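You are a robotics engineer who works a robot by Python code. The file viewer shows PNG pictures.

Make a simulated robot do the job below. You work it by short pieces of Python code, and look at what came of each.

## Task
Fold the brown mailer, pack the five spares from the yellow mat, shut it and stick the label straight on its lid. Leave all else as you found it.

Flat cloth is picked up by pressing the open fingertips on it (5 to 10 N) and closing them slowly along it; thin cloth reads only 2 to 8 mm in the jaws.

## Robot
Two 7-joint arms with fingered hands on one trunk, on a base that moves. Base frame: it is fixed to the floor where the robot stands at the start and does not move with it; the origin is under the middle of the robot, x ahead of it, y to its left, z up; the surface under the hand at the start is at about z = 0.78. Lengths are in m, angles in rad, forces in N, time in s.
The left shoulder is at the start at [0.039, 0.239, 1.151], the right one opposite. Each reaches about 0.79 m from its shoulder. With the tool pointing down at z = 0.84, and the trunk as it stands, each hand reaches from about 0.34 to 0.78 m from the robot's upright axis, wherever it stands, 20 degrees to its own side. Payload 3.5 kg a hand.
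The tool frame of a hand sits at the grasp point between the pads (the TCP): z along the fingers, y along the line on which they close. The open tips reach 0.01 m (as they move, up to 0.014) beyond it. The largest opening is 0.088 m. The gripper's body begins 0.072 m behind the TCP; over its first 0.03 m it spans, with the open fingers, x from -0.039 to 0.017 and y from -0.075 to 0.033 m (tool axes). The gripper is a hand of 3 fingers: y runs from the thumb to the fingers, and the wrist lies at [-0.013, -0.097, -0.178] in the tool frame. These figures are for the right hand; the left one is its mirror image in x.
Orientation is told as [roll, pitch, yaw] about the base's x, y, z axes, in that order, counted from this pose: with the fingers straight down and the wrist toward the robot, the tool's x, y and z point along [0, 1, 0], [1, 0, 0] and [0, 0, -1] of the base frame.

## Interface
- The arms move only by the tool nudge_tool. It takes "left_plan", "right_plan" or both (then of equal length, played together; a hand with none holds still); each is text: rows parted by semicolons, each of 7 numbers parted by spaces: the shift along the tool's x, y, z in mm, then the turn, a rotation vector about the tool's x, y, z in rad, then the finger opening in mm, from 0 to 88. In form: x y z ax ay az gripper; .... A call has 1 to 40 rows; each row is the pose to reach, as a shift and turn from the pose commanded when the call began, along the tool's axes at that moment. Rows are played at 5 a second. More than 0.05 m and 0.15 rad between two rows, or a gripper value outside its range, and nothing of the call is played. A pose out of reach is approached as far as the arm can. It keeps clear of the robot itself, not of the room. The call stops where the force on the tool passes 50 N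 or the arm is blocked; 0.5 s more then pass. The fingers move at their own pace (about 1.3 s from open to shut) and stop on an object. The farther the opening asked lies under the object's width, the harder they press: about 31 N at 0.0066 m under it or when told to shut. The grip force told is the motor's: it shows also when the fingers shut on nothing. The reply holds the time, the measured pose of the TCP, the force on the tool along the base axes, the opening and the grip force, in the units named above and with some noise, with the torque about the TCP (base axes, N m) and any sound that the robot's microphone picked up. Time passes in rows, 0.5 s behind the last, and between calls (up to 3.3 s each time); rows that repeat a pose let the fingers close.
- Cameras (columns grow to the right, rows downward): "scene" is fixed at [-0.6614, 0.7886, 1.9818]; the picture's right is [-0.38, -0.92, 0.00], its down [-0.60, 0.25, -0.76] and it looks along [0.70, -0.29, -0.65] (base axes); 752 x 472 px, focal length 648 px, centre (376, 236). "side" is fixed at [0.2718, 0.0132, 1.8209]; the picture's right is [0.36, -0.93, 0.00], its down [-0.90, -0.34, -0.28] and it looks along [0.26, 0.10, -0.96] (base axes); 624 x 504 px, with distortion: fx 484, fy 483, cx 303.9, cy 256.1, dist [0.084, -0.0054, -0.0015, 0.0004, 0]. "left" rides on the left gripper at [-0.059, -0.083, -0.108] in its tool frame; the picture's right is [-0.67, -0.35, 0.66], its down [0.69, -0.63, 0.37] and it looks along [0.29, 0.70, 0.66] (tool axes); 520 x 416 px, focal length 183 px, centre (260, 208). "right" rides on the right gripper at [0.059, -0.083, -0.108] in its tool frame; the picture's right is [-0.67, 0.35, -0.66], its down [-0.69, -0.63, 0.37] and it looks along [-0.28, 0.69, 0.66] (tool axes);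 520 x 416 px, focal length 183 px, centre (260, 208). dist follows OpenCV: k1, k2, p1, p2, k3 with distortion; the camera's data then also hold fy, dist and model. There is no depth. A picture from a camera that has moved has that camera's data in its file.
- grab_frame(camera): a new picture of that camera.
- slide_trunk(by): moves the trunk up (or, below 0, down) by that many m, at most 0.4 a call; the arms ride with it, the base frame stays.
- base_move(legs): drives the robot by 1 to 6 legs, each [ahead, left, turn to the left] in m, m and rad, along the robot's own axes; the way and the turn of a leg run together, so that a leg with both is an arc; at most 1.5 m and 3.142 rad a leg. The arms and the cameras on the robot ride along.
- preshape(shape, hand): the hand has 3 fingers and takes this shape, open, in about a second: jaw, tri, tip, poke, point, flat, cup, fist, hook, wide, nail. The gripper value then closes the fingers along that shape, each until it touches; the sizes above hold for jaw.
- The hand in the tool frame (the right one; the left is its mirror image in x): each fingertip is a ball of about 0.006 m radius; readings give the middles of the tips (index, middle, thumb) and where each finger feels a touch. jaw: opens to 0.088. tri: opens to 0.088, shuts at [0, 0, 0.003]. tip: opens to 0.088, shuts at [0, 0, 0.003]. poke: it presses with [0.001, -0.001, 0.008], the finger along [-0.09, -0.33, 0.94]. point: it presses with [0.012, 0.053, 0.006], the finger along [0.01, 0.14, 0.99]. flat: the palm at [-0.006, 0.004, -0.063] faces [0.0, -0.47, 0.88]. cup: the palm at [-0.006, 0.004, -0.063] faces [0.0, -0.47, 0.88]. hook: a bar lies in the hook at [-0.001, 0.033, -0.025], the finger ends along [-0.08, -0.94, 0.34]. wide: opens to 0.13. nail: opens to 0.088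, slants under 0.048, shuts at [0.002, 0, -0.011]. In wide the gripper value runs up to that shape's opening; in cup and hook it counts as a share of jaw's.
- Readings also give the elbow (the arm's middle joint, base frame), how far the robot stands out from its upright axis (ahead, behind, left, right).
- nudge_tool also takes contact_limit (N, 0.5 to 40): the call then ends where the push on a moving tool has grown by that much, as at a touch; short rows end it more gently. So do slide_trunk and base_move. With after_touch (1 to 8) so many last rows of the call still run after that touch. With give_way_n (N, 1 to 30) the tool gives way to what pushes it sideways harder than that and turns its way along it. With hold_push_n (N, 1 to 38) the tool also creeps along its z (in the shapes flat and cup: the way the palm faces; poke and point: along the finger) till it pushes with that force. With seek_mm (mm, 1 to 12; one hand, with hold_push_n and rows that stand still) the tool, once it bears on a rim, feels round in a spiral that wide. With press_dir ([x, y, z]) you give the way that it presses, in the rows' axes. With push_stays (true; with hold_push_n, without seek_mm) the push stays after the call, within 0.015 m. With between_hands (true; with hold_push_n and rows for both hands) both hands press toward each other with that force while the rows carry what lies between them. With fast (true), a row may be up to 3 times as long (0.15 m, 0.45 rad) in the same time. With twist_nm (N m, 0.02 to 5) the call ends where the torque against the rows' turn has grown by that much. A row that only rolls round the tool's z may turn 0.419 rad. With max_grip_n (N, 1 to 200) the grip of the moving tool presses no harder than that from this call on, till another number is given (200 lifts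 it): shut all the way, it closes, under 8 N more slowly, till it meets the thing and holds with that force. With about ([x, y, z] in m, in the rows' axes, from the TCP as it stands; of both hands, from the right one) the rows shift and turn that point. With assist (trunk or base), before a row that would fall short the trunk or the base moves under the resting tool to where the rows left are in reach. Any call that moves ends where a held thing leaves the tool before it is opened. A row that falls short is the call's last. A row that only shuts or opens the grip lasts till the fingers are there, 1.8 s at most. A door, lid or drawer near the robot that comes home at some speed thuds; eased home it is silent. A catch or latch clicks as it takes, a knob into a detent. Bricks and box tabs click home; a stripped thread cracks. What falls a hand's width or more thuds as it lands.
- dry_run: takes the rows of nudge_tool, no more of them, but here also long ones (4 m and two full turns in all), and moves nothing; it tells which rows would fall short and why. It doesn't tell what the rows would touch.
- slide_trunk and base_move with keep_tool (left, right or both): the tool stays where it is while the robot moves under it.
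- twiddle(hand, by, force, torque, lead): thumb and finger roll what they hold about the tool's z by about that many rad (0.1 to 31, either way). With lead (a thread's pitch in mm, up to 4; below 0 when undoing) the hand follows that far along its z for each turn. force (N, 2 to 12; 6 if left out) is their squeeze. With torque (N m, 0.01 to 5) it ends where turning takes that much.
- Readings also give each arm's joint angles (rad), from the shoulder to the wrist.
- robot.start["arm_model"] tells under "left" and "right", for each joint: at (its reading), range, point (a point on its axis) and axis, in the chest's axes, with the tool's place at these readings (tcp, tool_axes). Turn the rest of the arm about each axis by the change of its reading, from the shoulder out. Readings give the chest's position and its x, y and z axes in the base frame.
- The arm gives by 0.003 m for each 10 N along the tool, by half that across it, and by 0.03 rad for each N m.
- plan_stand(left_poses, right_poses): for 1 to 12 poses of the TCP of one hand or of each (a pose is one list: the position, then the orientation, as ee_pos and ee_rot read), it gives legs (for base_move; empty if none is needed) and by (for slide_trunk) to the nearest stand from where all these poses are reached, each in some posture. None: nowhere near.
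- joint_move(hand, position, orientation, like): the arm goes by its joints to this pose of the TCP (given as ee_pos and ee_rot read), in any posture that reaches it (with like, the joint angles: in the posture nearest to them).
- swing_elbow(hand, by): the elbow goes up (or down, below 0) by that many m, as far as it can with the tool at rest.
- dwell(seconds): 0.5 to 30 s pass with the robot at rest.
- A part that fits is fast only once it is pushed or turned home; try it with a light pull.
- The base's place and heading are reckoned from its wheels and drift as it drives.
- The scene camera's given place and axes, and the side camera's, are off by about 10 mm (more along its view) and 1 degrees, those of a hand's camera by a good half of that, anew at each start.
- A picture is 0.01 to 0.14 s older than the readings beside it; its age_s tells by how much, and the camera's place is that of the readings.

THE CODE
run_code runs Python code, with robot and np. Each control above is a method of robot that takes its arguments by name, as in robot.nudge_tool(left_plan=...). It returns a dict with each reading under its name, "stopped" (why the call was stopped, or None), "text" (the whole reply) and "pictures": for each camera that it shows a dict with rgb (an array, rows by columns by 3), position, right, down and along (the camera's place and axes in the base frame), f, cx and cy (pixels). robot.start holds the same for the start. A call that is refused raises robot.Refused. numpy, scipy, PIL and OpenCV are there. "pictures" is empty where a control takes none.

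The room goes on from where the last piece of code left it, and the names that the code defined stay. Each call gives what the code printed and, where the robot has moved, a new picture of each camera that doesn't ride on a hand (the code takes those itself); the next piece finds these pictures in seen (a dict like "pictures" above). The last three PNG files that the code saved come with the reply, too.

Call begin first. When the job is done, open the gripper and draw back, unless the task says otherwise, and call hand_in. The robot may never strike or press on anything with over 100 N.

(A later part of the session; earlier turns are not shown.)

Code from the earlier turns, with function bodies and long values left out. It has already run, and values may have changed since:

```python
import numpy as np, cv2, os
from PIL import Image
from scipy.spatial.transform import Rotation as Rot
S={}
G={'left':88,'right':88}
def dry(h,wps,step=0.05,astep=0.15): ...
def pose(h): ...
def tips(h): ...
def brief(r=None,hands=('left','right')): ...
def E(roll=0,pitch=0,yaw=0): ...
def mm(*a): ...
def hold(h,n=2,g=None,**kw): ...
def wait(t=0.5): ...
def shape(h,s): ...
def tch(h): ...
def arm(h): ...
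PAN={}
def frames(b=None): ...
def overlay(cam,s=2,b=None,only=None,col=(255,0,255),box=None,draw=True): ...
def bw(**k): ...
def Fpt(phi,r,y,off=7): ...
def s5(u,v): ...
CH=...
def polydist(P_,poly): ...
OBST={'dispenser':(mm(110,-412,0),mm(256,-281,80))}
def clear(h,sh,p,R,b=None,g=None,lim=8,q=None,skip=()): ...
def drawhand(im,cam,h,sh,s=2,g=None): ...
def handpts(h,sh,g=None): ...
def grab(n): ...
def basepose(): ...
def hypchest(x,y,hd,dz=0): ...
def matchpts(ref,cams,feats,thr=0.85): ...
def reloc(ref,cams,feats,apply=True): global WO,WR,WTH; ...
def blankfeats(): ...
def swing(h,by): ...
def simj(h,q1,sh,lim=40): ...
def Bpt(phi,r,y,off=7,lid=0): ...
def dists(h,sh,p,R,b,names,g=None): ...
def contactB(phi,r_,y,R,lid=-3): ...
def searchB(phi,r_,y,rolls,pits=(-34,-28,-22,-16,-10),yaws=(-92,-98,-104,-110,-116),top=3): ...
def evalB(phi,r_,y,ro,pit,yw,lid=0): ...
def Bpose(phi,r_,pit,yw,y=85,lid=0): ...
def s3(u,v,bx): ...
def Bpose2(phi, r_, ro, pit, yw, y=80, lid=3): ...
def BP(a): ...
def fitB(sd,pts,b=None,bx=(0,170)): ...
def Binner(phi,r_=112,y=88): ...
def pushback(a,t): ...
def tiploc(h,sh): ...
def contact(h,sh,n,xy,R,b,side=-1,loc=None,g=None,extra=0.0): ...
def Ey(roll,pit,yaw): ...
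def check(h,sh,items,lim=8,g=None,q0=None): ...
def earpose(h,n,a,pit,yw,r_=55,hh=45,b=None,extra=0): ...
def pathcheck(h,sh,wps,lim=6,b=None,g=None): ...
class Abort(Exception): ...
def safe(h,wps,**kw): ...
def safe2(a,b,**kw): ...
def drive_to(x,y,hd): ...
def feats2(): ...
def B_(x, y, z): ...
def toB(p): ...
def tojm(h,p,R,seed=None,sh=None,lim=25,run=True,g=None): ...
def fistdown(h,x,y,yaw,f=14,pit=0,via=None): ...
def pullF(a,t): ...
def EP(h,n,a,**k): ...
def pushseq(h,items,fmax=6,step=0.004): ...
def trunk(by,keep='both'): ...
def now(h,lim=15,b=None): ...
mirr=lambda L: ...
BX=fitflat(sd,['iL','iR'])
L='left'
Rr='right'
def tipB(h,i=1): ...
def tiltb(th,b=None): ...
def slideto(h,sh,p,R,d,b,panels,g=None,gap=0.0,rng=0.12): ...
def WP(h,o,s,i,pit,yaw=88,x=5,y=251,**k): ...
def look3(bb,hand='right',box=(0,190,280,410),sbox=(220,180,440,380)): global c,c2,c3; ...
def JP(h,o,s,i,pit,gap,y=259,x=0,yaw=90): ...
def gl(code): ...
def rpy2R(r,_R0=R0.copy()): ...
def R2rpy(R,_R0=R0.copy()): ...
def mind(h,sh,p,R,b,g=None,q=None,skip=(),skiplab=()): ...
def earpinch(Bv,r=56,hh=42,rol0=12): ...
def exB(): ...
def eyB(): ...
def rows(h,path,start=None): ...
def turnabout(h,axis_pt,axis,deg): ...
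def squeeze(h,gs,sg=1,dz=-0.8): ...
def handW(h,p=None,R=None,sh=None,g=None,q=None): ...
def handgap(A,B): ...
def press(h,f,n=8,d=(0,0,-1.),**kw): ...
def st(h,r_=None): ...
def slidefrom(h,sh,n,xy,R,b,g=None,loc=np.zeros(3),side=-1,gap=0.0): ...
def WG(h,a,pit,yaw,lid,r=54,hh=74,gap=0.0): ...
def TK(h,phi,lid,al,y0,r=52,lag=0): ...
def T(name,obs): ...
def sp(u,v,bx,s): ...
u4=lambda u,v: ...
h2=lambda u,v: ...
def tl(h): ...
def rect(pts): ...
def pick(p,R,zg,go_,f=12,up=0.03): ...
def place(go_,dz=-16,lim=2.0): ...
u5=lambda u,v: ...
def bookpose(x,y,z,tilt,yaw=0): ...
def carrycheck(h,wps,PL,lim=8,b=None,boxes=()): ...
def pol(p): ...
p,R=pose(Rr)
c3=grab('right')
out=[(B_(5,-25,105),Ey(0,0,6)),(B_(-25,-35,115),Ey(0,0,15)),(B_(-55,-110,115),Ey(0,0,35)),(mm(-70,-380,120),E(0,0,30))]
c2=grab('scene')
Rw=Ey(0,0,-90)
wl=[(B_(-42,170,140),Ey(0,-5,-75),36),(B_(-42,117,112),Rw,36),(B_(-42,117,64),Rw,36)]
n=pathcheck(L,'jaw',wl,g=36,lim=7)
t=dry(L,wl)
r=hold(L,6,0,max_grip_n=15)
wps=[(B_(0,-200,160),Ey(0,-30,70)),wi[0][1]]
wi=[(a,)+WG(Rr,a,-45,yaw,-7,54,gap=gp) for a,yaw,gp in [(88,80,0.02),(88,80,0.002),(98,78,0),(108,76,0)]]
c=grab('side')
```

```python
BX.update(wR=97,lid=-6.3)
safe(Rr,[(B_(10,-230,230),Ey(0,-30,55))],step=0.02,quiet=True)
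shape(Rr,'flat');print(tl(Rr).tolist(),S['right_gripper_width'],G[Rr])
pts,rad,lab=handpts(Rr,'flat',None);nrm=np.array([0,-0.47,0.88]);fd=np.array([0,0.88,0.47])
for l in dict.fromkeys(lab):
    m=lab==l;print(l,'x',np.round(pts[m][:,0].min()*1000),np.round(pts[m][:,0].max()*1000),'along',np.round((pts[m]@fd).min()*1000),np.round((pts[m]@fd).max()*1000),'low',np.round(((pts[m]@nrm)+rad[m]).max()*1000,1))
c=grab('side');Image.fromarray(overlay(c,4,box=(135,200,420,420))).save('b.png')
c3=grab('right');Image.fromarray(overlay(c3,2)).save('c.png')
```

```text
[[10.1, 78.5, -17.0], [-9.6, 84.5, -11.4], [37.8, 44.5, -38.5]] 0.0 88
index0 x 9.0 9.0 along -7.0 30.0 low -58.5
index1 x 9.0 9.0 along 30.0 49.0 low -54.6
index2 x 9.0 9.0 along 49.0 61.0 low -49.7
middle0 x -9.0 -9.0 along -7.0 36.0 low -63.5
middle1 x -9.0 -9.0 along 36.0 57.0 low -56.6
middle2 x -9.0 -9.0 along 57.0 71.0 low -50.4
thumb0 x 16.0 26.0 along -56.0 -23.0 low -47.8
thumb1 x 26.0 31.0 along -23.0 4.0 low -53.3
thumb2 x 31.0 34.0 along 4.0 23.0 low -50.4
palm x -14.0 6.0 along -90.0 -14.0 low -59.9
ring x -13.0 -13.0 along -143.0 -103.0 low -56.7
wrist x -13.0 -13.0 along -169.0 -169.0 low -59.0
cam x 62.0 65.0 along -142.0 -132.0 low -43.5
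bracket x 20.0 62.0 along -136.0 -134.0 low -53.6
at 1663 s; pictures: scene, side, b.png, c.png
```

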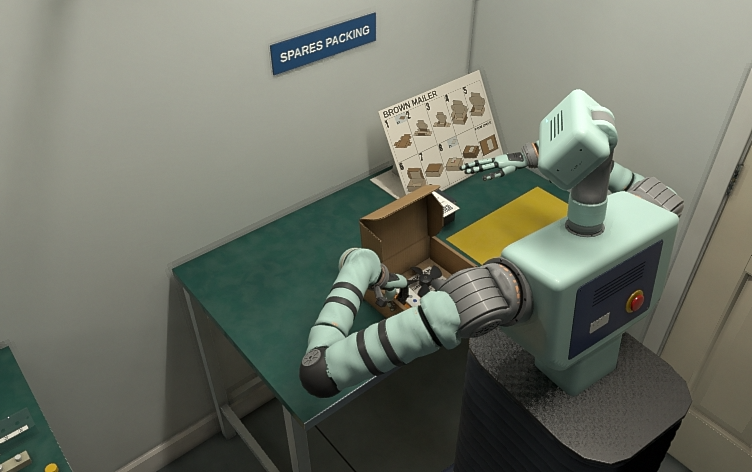

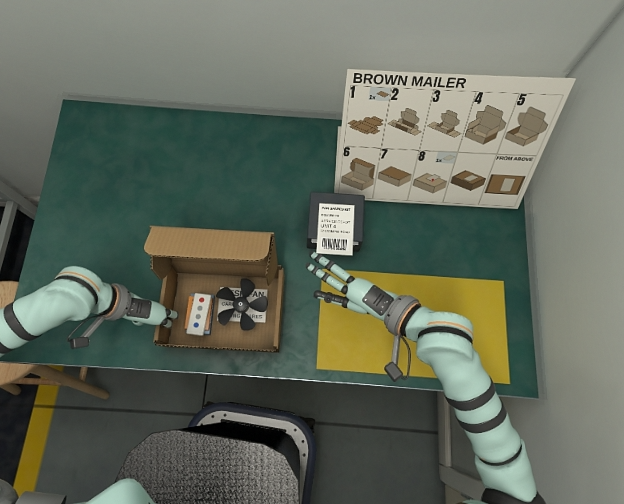

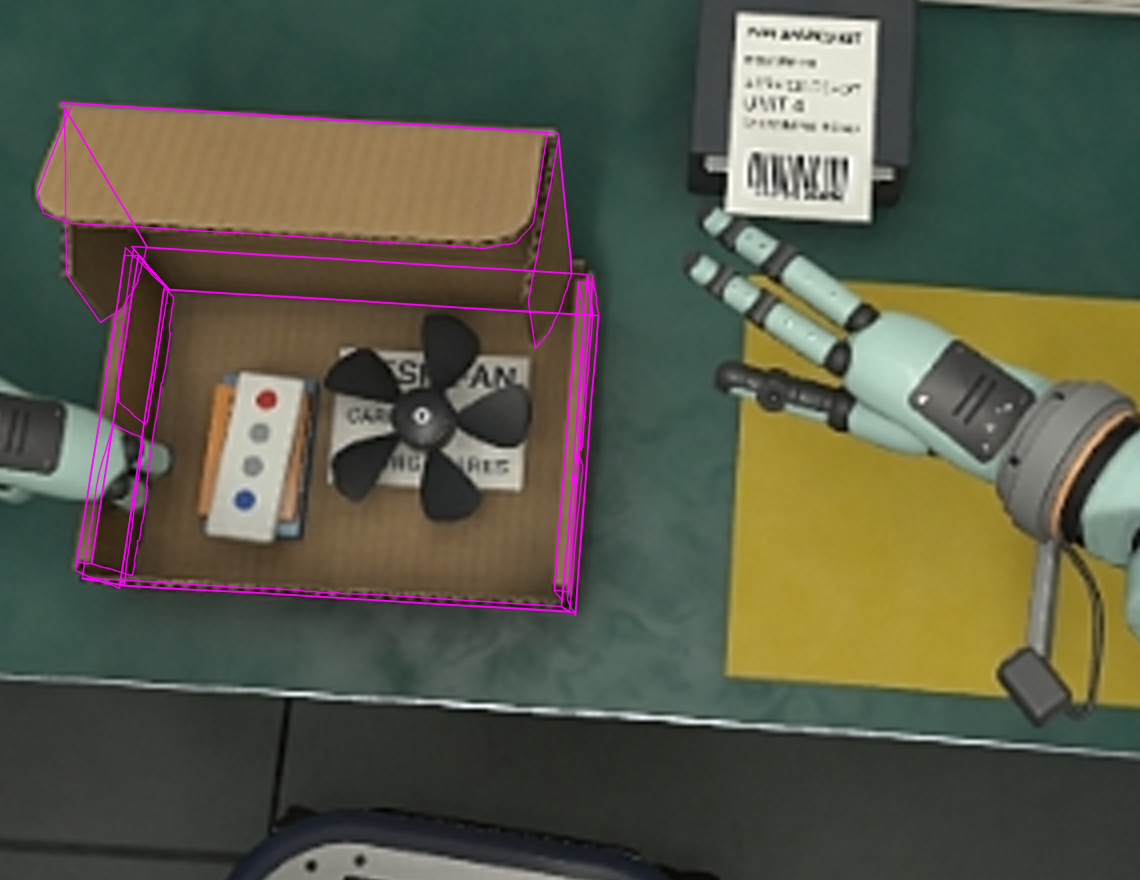

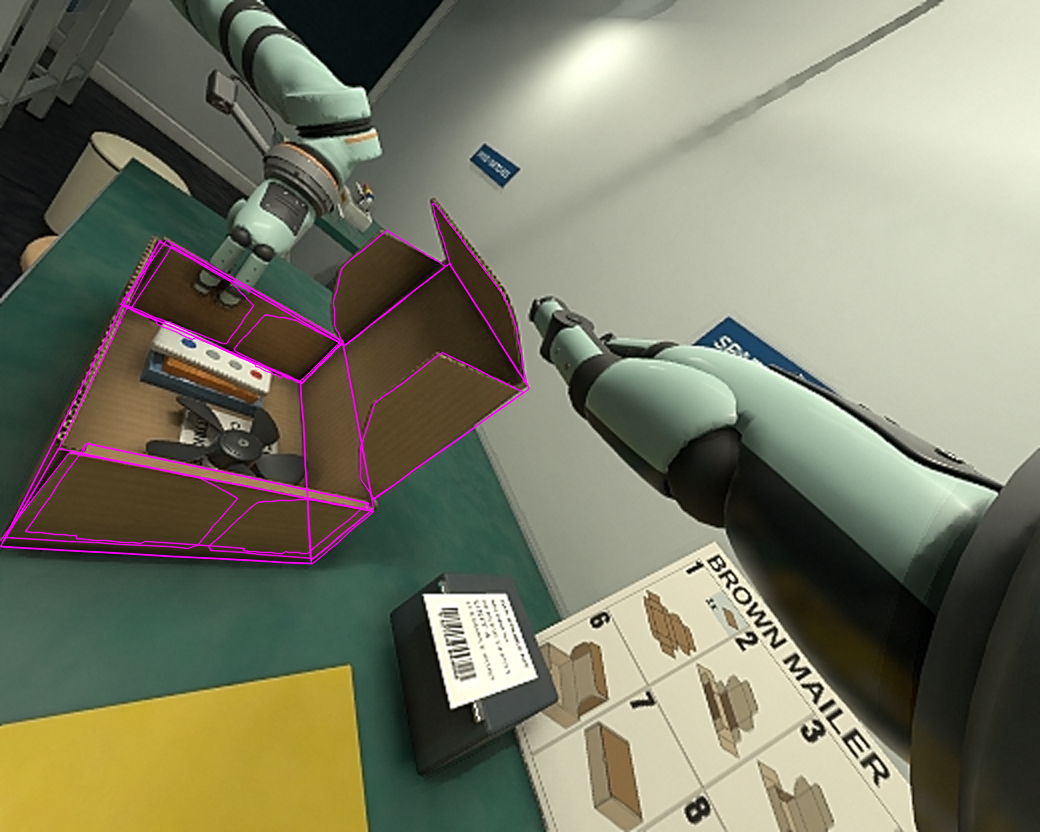

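```python
LOCP=fd*0.044+nrm*(-0.0555)
def PD(lid,slope,yaw=30,y=-45,tuck=72,gap=0.0):
    b=bw(lid=lid,tuck=tuck);Fr=frames(b);Rn,t=Fr['lid'];cn=t+Rn@mm(319.5,y,0)
    R=Rot.from_euler('z',BX['yaw'],degrees=True).as_matrix()@Rot.from_euler('y',slope,degrees=True).as_matrix()@E(0,-28,yaw)
    p=cn-R@LOCP;n=R@nrm;pts,rad,lab=handpts(Rr,'flat',None)
    def dmin(s):
        W=p-n*s+pts@R.T;return min((polydist((W-Fr[k][1])@Fr[k][0],PAN[k]['poly'])-rad).min() for k in ('lid','tuck'))
    s=0.05
    while dmin(s)>0.0003 and s>-0.02: s-=0.0005
    return (p-n*(s+gap),R),b
PDS=[(-6.3,38,0.02),(-6.3,38,0),(5,32,0),(16,26,0),(30,19,0),(42,12,0),(52,7,0),(61,3,0),(70,0,0),(91.5,-8,0)]
pds=[(w[0],)+PD(w[0],w[1],gap=w[2],tuck=72 if w[0]<65 else 95) for w in PDS]
check(Rr,'flat',pds,lim=6);print([toB(w[1][0]).round() for w in pds],[np.round(np.degrees(R2rpy(w[1][1]))) for w in pds])
print(dry(Rr,[(B_(60,-130,300),pds[0][1][1])]+[w[1] for w in pds])[:400])
print([handgap(handW(L),handW(Rr,*w[1],'flat')) for w in pds[:5]],[clear(L,'jaw',*pose(L),w[2],g=6,lim=25,skip=('iL','oL','sL','eFL','eBL','F')) for w in pds[2:5]])
```

```text
-6.3 [ 1.33  0.75 -0.92  1.81  1.69 -1.45  1.26] 0.0 
-6.3 [ 1.34  0.79 -1.    1.87  1.65 -1.37  1.29] 0.0 index2~lid:0 index2~tuck:0 index1~lid:1 index1~tuck:1 thumb2~tuck:4
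5 [ 1.32  0.86 -1.05  2.07  1.46 -1.32  1.42] 0.0 index2~lid:0 index2~tuck:0 index1~lid:1 index1~tuck:1
16 [ 1.24  0.87 -1.05  2.23  1.27 -1.37  1.55] 0.0 index2~lid:0 index2~tuck:0 index1~lid:1 index1~tuck:1
30 [ 1.02  0.8  -0.99  2.39  1.03 -1.54  1.61] 0.0 index2~lid:0 index2~tuck:0 index1~lid:1 index1~tuck:1
42 [ 0.71  0.67 -0.91  2.47  0.77 -1.64  1.45] 0.0 index2~lid:0 index2~tuck:0 index1~lid:1 index1~tuck:1
52 [ 0.44  0.56 -0.86  2.49  0.51 -1.55  1.18] 0.0 index2~lid:0 index2~tuck:0 index1~lid:1 index1~tuck:1
61 [ 0.24  0.5  -0.86  2.47  0.28 -1.36  0.97] 0.0 index2~lid:0 index2~tuck:0 index1~lid:1 index1~tuck:1
70 [ 0.11  0.49 -0.87  2.42  0.1  -1.16  0.85] 0.0 index2~lid:0 index2~tuck:0 index1~lid:1 index1~tuck:1
91.5 [-0.03  0.5  -0.91  2.2  -0.38 -0.71  0.9 ] 0.0 index2~lid:0 index2~tuck:2 index1~lid:3 index1~tuck:3 middle2~lid:3 index1~F:6
[array([ 55., -67., 236.]), array([ 43., -67., 220.]), array([ 14., -67., 215.]), array([-13., -67., 204.]), array([-45., -67., 183.]), array([-68., -67., 158.]), array([-83., -67., 134.]), array([-94., -67., 111.]), array([-102.,  -67.,   87.]), array([-106.,  -67.,   26.])] [array([18.,  6., 27.]), array([18.,  6., 27.]), array([15.,  0., 26.]), array([13., -5., 27.]), array([ 10., -11.,  27.]), array([  6., -17.,  28.]), array([  4., -22.,  29.]), array([  2., -25.,  29.]), array([  0., -28.,  30.]), array([ -5., -35.,  33.])]
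every row is in reach
right fingertips at the last pose, as now bent (base frame): [[0.335, 0.19, 0.866], [0.355, 0.183, 0.865], [0.287, 0.18, 0.86]]
[(208, 'palm', 'thumb2'), (191, 'palm', 'thumb2'), (175, 'palm', 'thumb2'), (158, 'palm', 'thumb2'), (140, 'middle0', 'thumb2')] ['', 'palm~wL:13 middle0~wL:23', 'palm~wL:-9 middle0~wL:6 index0~wL:18 thumb0~wL:21 middle1~wL:23']
at 1663 s; pictures: scene, side
```

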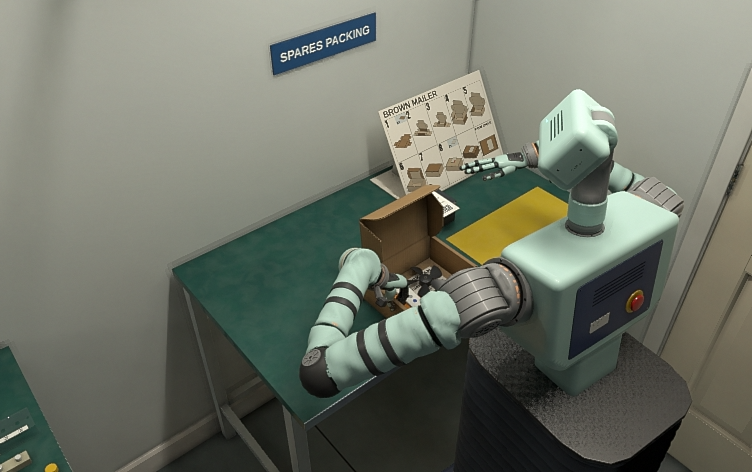

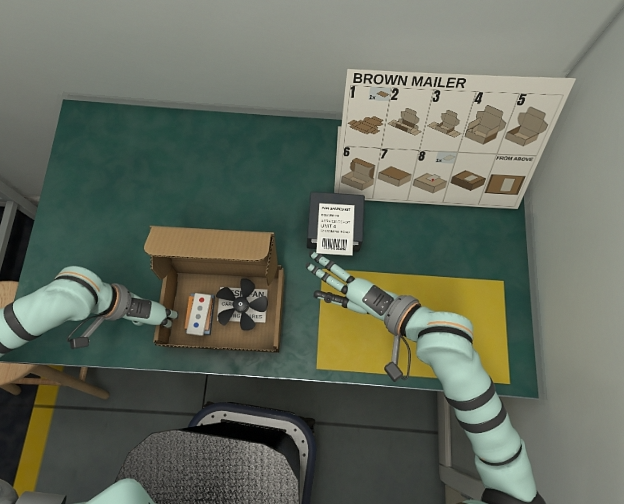

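```python
trunk(0.05)
LOCP=fd*0.038+nrm*(-0.0565)
PDS=[(-6.3,40,0.02),(-6.3,40,0),(4,34,0),(14,28,0),(28,20,0),(42,12,0),(52,7,0),(60,3,0)]
pds=[(w[0],)+PD(w[0],w[1],y=-38,gap=w[2]) for w in PDS]
wps=[(B_(30,-170,290),Ey(0,-10,45)),(B_(62,-90,275),pds[0][1][1]),pds[0][1]]
n=pathcheck(Rr,'flat',wps,lim=12);t=dry(Rr,wps+[w[1] for w in pds[1:]]);assert n==0 and 'every row' in t,t
safe(Rr,wps,step=0.02,astep=0.08);arm(Rr)
pushseq(Rr,[(w[0],w[1]) for w in pds[1:4]],fmax=7,step=0.003)
SB=(110,180,340,400);CB=(300,130,520,350)
look3(pds[3][2],'right',SB,CB)
```

```text
None [-463. -139.  435.] [-0.291, 0.163] chest pitch 4.3
left p [-72.5  -2.   62.5] rpy [ -0.1   0.1 -89.8] F [-0.5  0.8  0.2] w 0.0057 gf 14.9
right p [ -22.  -348.9  229.9] rpy [ -0.2 -30.1  55.5] F [ 0.4 -0.7  0.7] w 0.0 gf 0.0
right p [  30.8 -172.5  230.9] rpy [18.8  7.8 26.5] F [0.7 0.4 0.8] w 0.0 gf 0.0
right q [1.117, 0.574, -0.824, 1.676, 1.574, -1.525, 1.159] elbow [-168. -497.  334.] wrist [  -7. -271.  409.]
-6.3 [ 0.7 -0.2 -0.1] [ 1.  -0.2 -0.4] [[0.0103, 0.0627, -0.0262], None, None]
4 [0.7 0.7 0. ] [ 0.2 -0.6 -0.5] [[0.0106, 0.0739, -0.0258], None, None]
14 [1.1 0.8 1. ] [ 0.2 -0.8  0.4] [[0.0097, 0.0588, -0.0269], None, None]
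at 1675 s; pictures: scene, side, a.png, b.png, c.png
```

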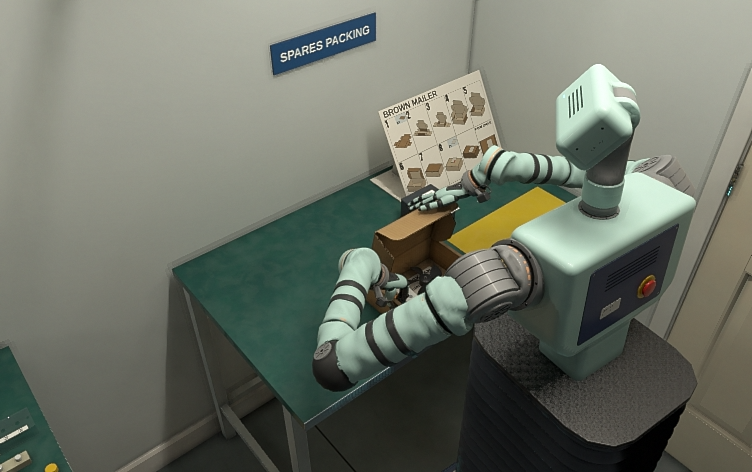

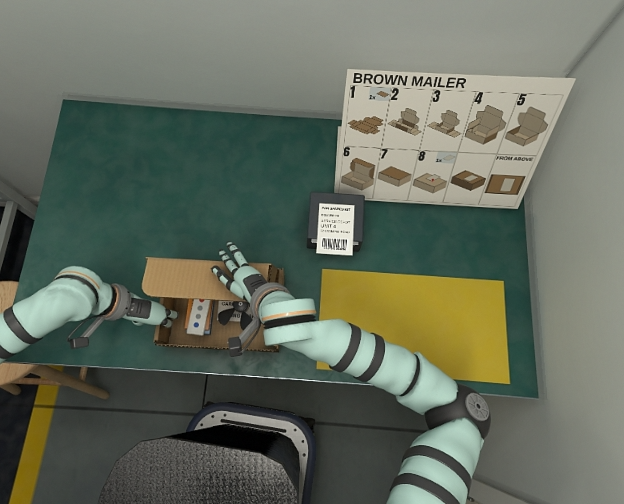

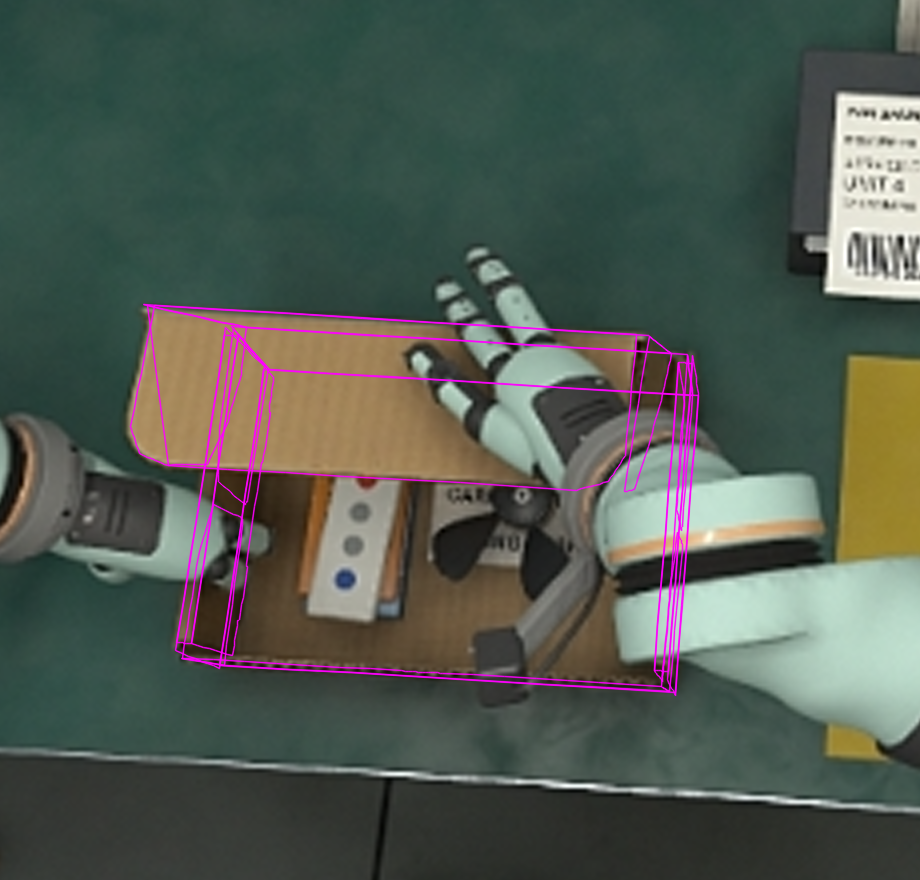

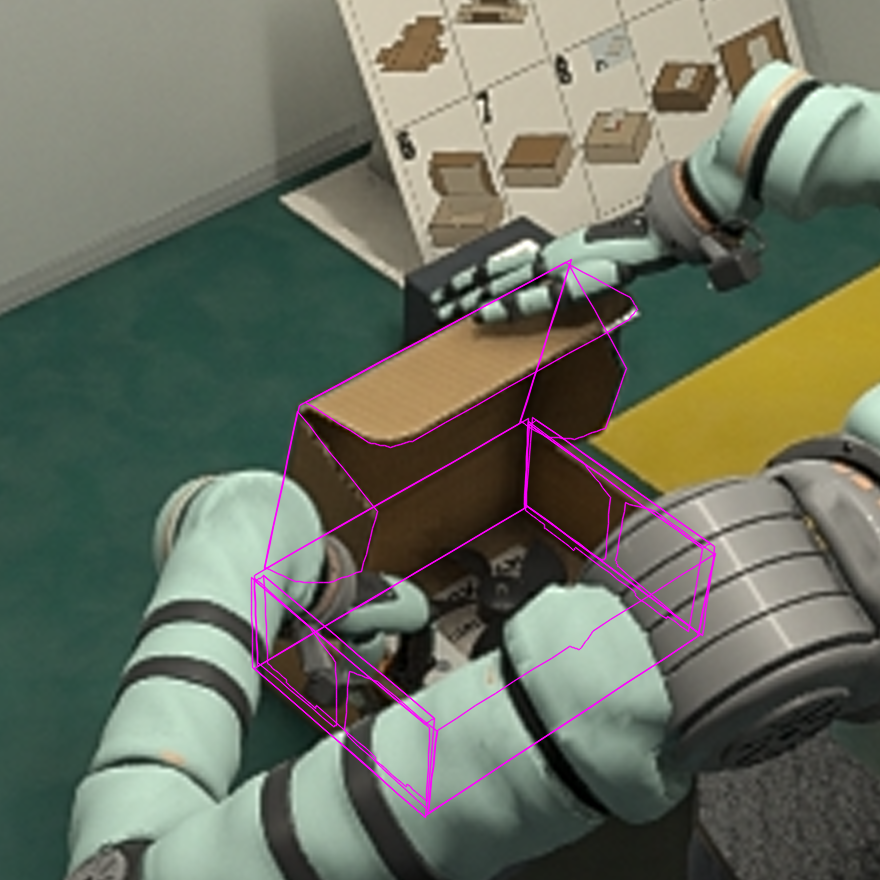

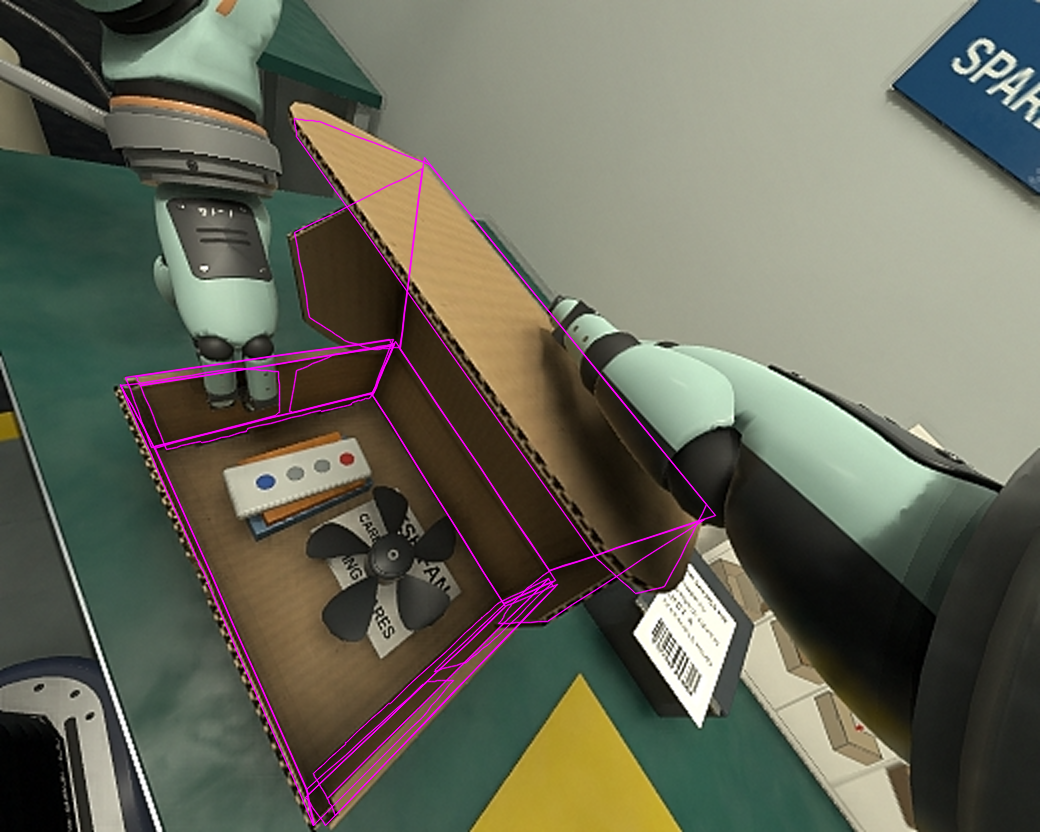

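```python
BX.update(lid=14,tuck=71)
hold(L,5,30)
Rw=Ey(0,0,-90)
wl=[(B_(-56,119,70),Rw),(B_(-62,122,100),Ey(0,-12,-88)),(B_(-66,165,108),Ey(0,-20,-80)),(B_(-60,230,120),Ey(0,-25,-70))]
n=pathcheck(L,'jaw',wl,g=30,lim=5);t=dry(L,wl);assert n==0 and 'every row' in t,t
safe(L,wl,step=0.008,quiet=True);brief()
pushseq(Rr,[(w[0],w[1]) for w in pds[4:6]],fmax=7,step=0.003);print(tch(Rr))
look3(dict(pds[5][2],tuck=71),'right',SB,CB)
```

```text
left p [-91.2 111.3 121. ] rpy [ -0.2 -24.9 -69.6] F [-0.4  0.4  0.1] w 0.0297 gf 0.0
right p [ -34.  -176.1  203.8] rpy [13.6 -3.2 26.6] F [ 0.7 -0.   2. ] w 0.0 gf 0.0
28 [ 0.6 -0.7  3. ] [-0.4  0.3  0. ] [[0.0102, 0.066, -0.0297], None, None]
42 [-0.  -1.   2.2] [-0.6 -0.  -0.5] [[0.0109, 0.0632, -0.0307], None, None]
[[0.0109, 0.0632, -0.0307], None, None]
at 1689 s; pictures: scene, side, a.png, b.png, c.png
```

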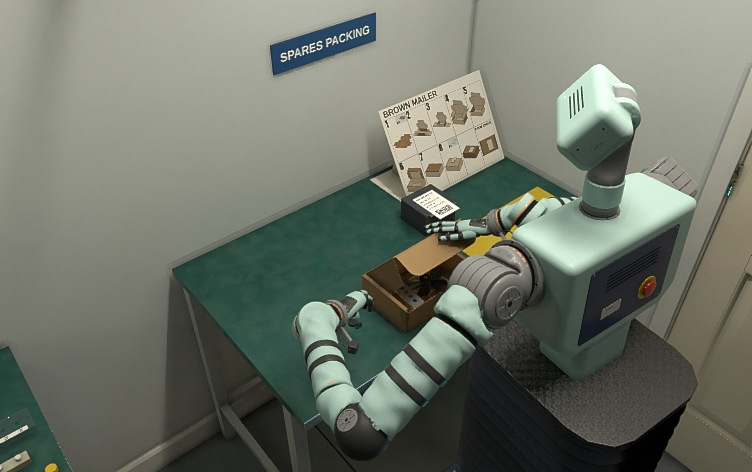

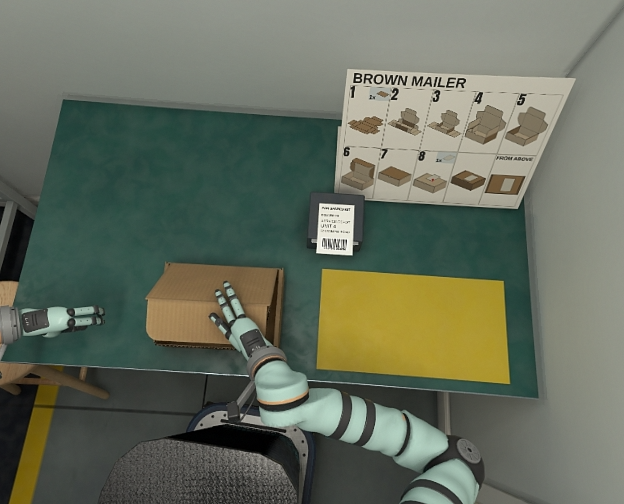

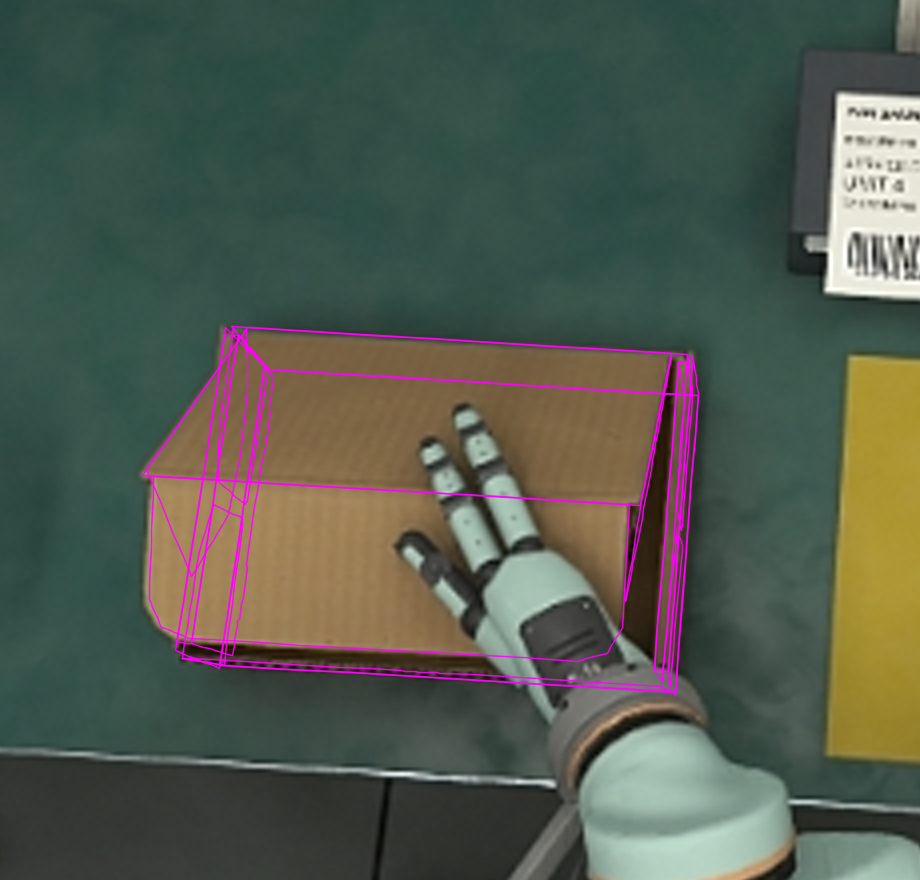

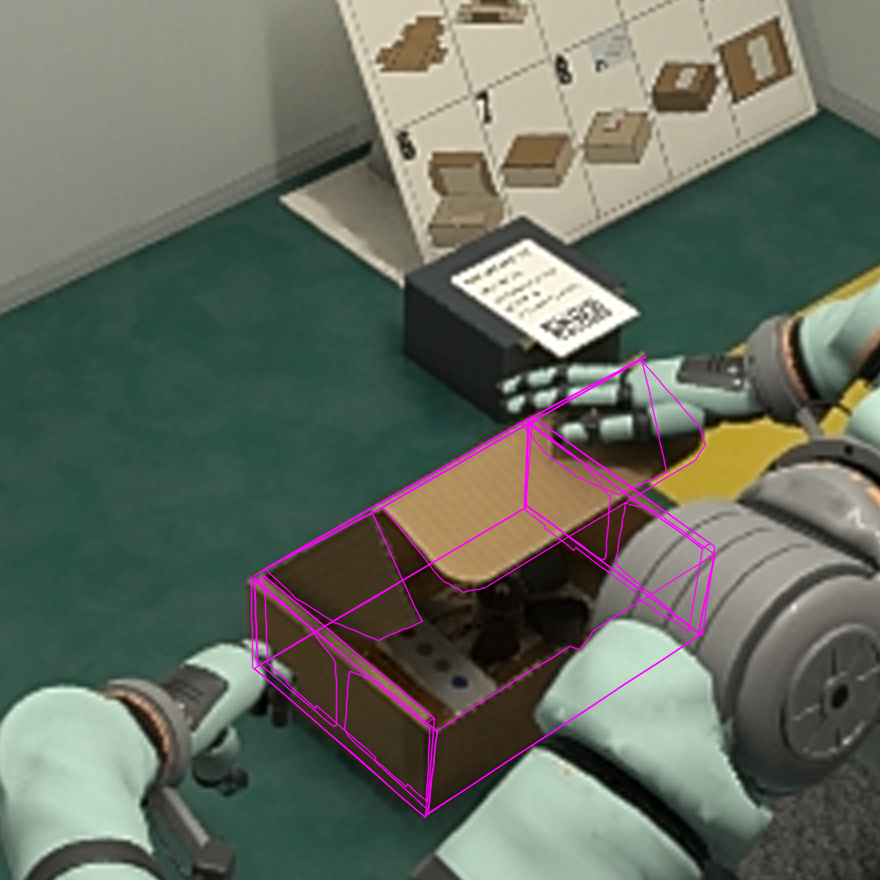

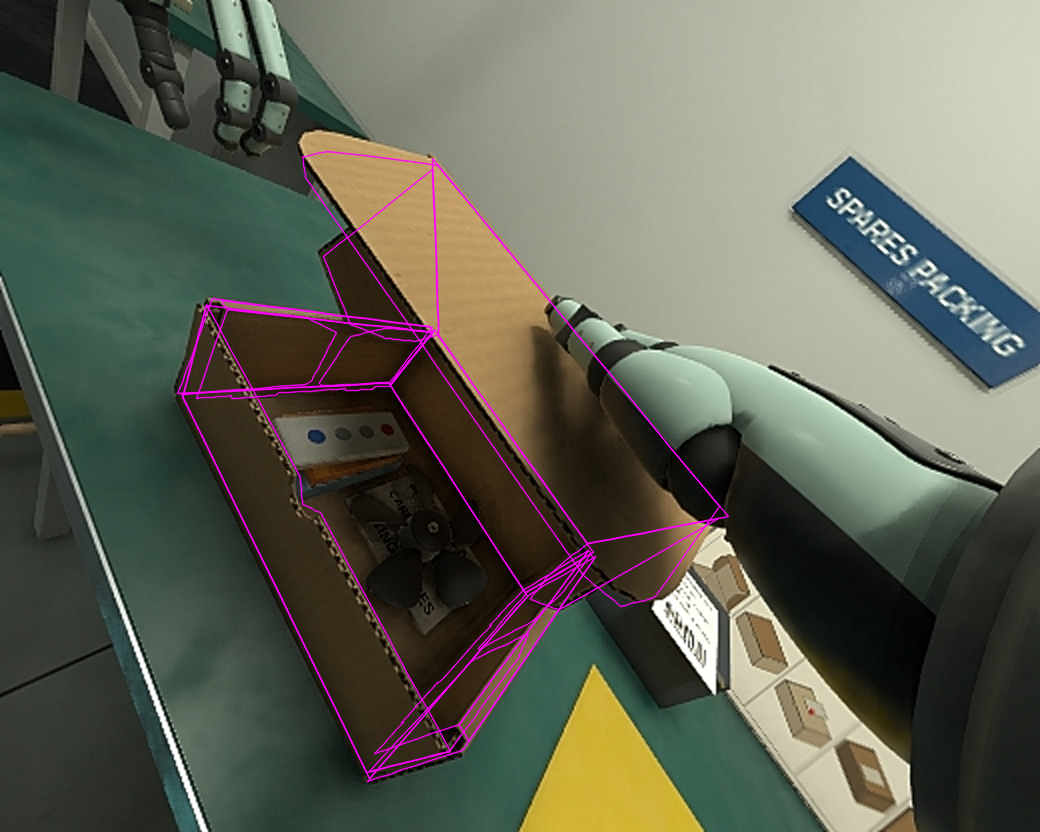

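```python
pp_=[(l_,PD(l_,s_,y=-38,tuck=67)) for l_,s_ in [(51,7),(58,4)]]
pushseq(Rr,[(l_,w[0]) for l_,w in pp_],fmax=7,step=0.003);print(tch(Rr));arm(Rr)
BX.update(lid=58,tuck=67)
shape(L,'poke');print(tl(L).tolist(),G[L],S['left_gripper_width'])
look3(BX,'left',SB,CB)
```

```text
51 [-0.2  0.5  1.9] [ 0.6 -0.7  0.4] [[0.0107, 0.0622, -0.0288], None, None]
58 [0.2 0.6 1.3] [ 0.7 -0.1  0.1] [[0.0118, 0.0633, -0.0297], None, None]
[[0.0118, 0.0633, -0.0297], None, None]
right q [0.417, 0.642, -1.091, 2.293, 0.152, -1.216, 1.283] elbow [-338. -544.  199.] wrist [-249. -274.  239.]
[[-2.1, 4.1, 4.5], [7.9, -3.1, -38.2], [-8.6, 1.1, -32.0]] 88 0.0
at 1695 s; pictures: scene, side, a.png, b.png, c.png
```

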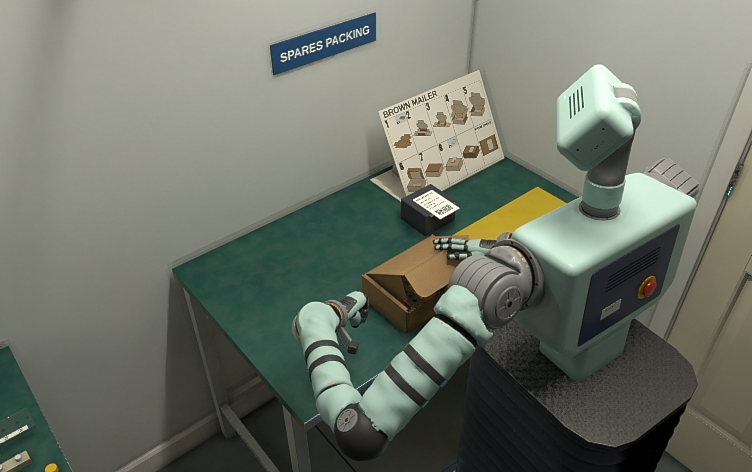

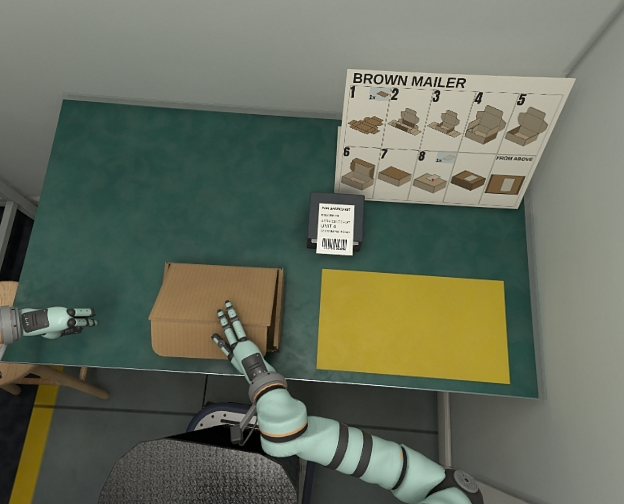

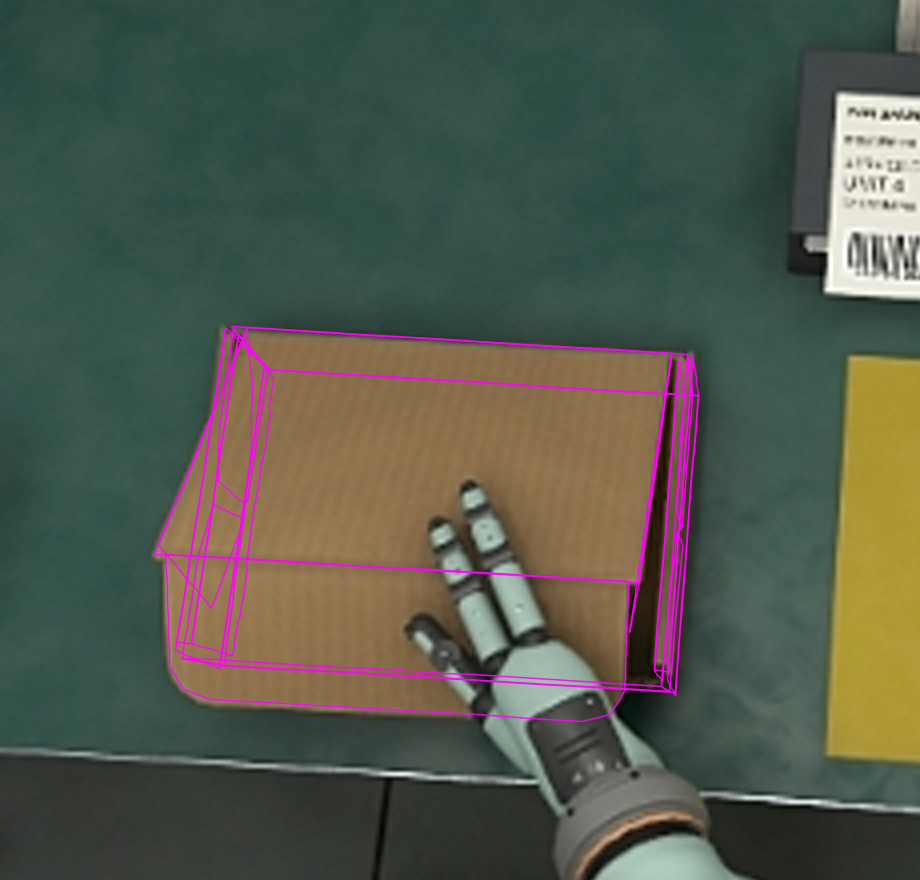

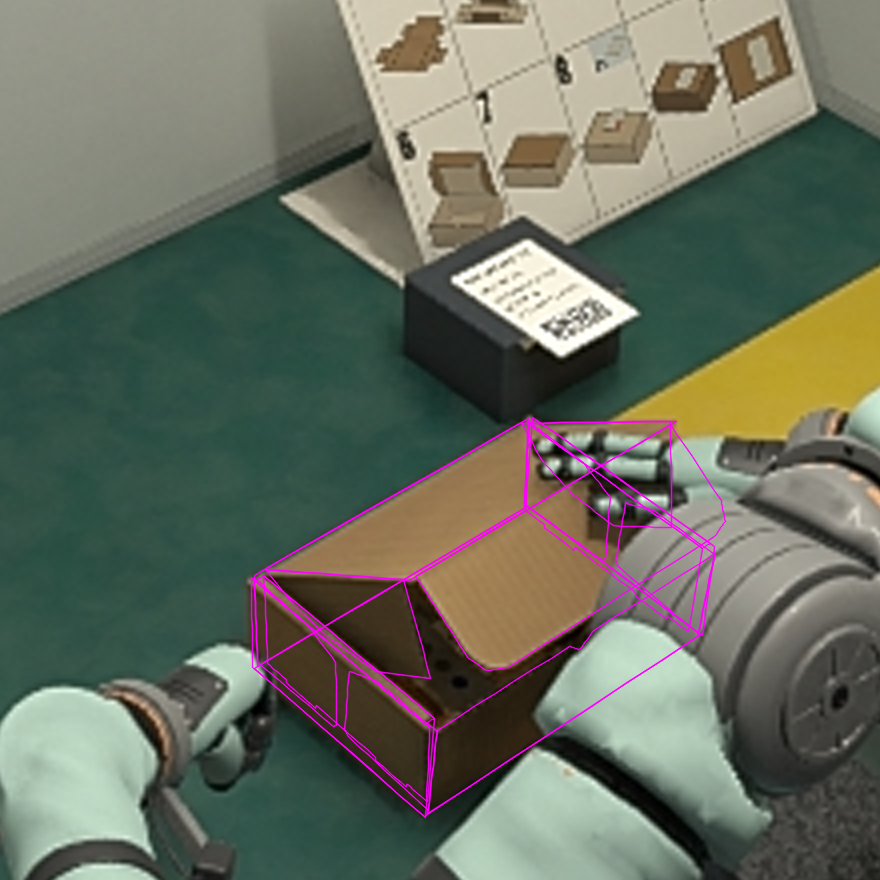

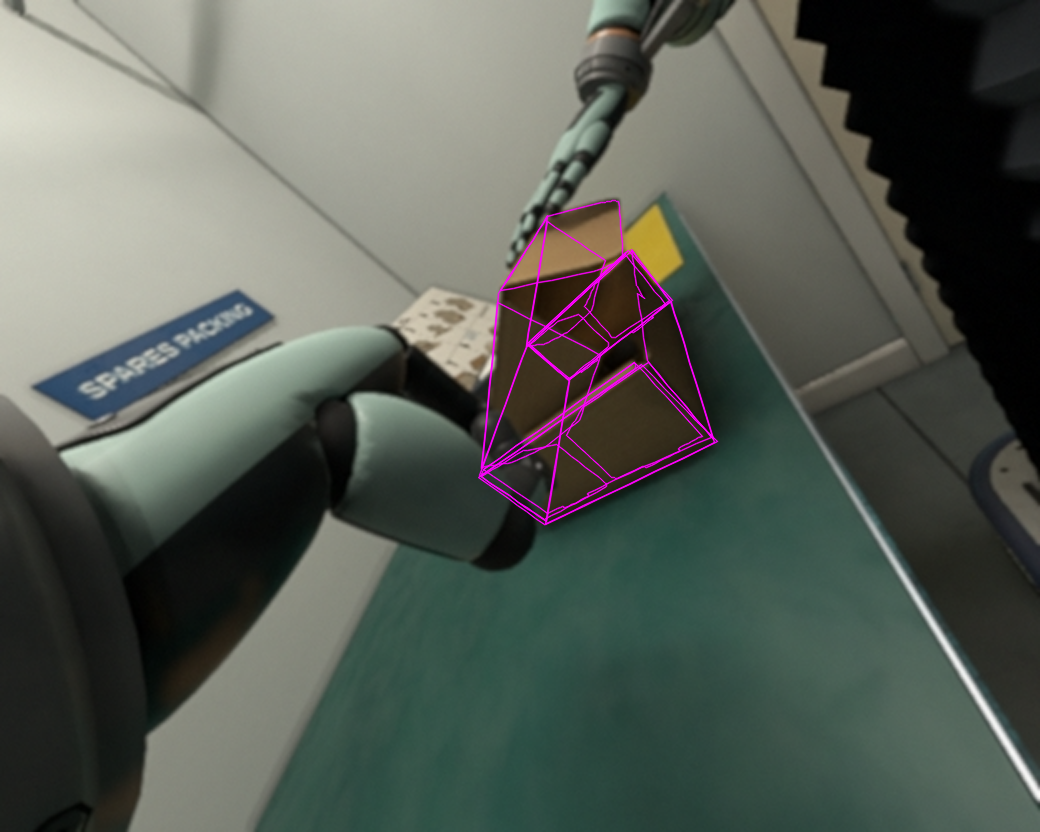

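```python
print(CH.keys());print(CH['jaw0'],CH['fist'])
if 'poke' not in CH:
    ix=[list(v) for v in CH['jaw0'][0]];ix[-1]=[2,4,4.5]
    CH['poke']=[ix,CH['fist'][1],CH['fist'][2]]
TIPP=mm(-2,4,4.5)
def PK(lid,phi,r,y=22,pit=-55,yaw=-40,gap=0.0):
    b=bw(lid=lid,tuck=phi);Rn,t=frames(b)['tuck'];tip=t+Rn@mm(319.5+r,y,-(1.5+6.5+gap));R=Ey(0,pit,yaw)
    return (tip-R@TIPP,R),b
pks=[(w,)+PK(*w[:3],gap=w[3]) for w in [(58,67,56,25),(58,67,56,0),(58,84,57,0),(58,100,58,0),(64,100,55,0),(68,99,50,0)]]
check(L,'poke',pks,lim=14);print([toB(w[1][0]).round() for w in pks])
print([handgap(handW(Rr,*PD(w[0][0],3,y=-38,tuck=w[0][1])[0],'flat'),handW(L,*w[1],'poke')) for w in pks])
wl=[(B_(-125,170,150),Ey(0,-45,-60)),(B_(-135,70,160),pks[0][1][1]),pks[0][1]]
print(pathcheck(L,'poke',wl,lim=12),dry(L,wl+[w[1] for w in pks[1:]])[:400])
```

```text
dict_keys(['jaw', 'jaw0', 'wide', 'flat', 'fist', 'nail', 'point', 'poke'])
[[(9, 28, -68), (7, 19, -28), (6, 13, -11), (5, 6, 3)], [(-9, 28, -70), (-9, 24, -25), (-9, 16, -9), (-9, 6, 3)], [(5, -20, -78), (2, -24, -44), (0, -17, -15), (0, -7, 3)]] [[(9, 28, -68), (7, 25, -26), (6, 3, -29), (5, -5, -48)], [(-9, 28, -68), (-8, 25, -23), (-7, 0, -27), (-7, -4, -44)], [(10, -22, -80), (12, -30, -48), (15, -6, -21), (16, 15, -15)]]
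(58, 67, 56, 25) [-0.45  0.41 -0.5   2.34  1.   -0.15 -0.82] 0.0 
(58, 67, 56, 0) [-0.37  0.46 -0.54  2.25  0.97 -0.03 -0.79] 0.0 index2~tuck:1 thumb1~tuck:14 thumb2~tuck:14
(58, 84, 57, 0) [-0.32  0.5  -0.57  2.19  0.95  0.04 -0.77] 0.0 index2~tuck:2
(58, 100, 58, 0) [-0.27  0.52 -0.59  2.13  0.95  0.09 -0.77] 0.0 index2~tuck:3 index1~tuck:14 middle0~tuck:14 middle1~tuck:14
(64, 100, 55, 0) [-0.23  0.56 -0.65  2.08  0.94  0.19 -0.79] 0.0 index2~tuck:4 middle0~tuck:10 middle1~tuck:10 index1~tuck:13
(68, 99, 50, 0) [-0.22  0.58 -0.68  2.06  0.94  0.23 -0.8 ] 0.0 index2~tuck:4 middle0~tuck:9 middle1~tuck:9 index2~F:10 index1~tuck:12
[array([-117.,   27.,  164.]), array([-103.,   27.,  143.]), array([-95.,  27., 129.]), array([-83.,  27., 118.]), array([-85.,  27., 103.]), array([-86.,  27.,  97.])]
[(45, 'thumb2', 'index2'), (44, 'thumb2', 'middle0'), (42, 'thumb2', 'middle0'), (43, 'thumb2', 'middle0'), (43, 'thumb2', 'middle0'), (41, 'thumb2', 'index0')]
0 every row is in reach
left fingertips at the last pose, as now bent (base frame): [[0.305, 0.23, 0.877], [0.273, 0.254, 0.895], [0.273, 0.236, 0.895]]
at 1695 s; pictures: scene, side
```

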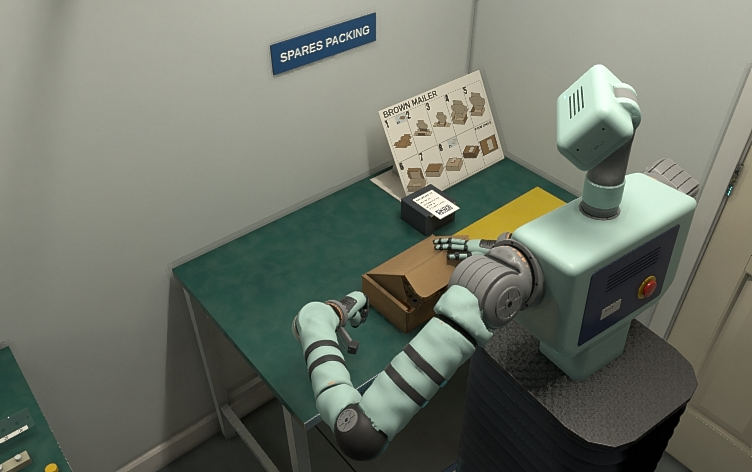

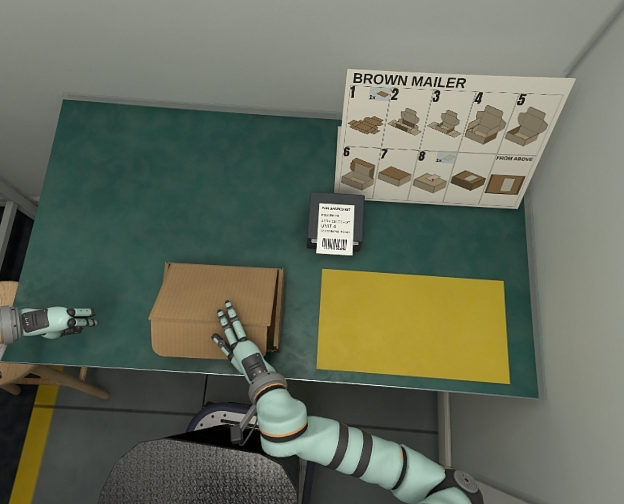

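```python
pks=[(w,)+PK(*w[:3],pit=-58,gap=w[3]) for w in [(58,67,56,25),(58,67,56,0),(58,76,57,0),(58,85,57,0),(58,93,58,0),(58,100,58,-1)]]
wl=[(B_(-125,170,150),Ey(0,-45,-60)),(B_(-135,70,160),pks[0][1][1]),pks[0][1]]
safe(L,wl,step=0.02,astep=0.08);arm(L)
pushseq(L,[(w[0],w[1]) for w in pks[1:]],fmax=7,step=0.003)
look3(pks[-1][2],'left',SB,CB)
```

```text
left p [-149.4  -91.3  164.6] rpy [  0.1 -57.8 -40. ] F [-0.7 -0.4 -0.4] w 0.0 gf 0.1
left q [-0.545, 0.211, -0.394, 2.307, 1.646, -0.372, -1.436] elbow [-566.  152.  179.] wrist [-298.   47.  177.]
(58, 67, 56, 0) [0.1 0.4 0.4] [-0.2 -0.1  0.2] [[0.002, 0.0024, 0.0082], None, None]
(58, 76, 57, 0) [-1.4 -1.1  1.2] [-0.6  0.6 -0.1] [[0.0029, 0.0013, 0.0069], None, None]
(58, 85, 57, 0) [-1.9  0.6  1. ] [-0.1  0.7 -0.6] [[0.0036, 0.0023, 0.0082], None, None]
(58, 93, 58, 0) [-2.5 -0.2  1.5] [-0.7 -0.4 -0.4] [[0.0028, 0.0018, 0.0075], None, None]
(58, 100, 58, -1) [-2.3  0.4  0.7] [-0.3  0.2  0.9] [[0.0017, 0.0013, 0.0088], None, None]
at 1705 s; pictures: scene, side, a.png, b.png, c.png
```

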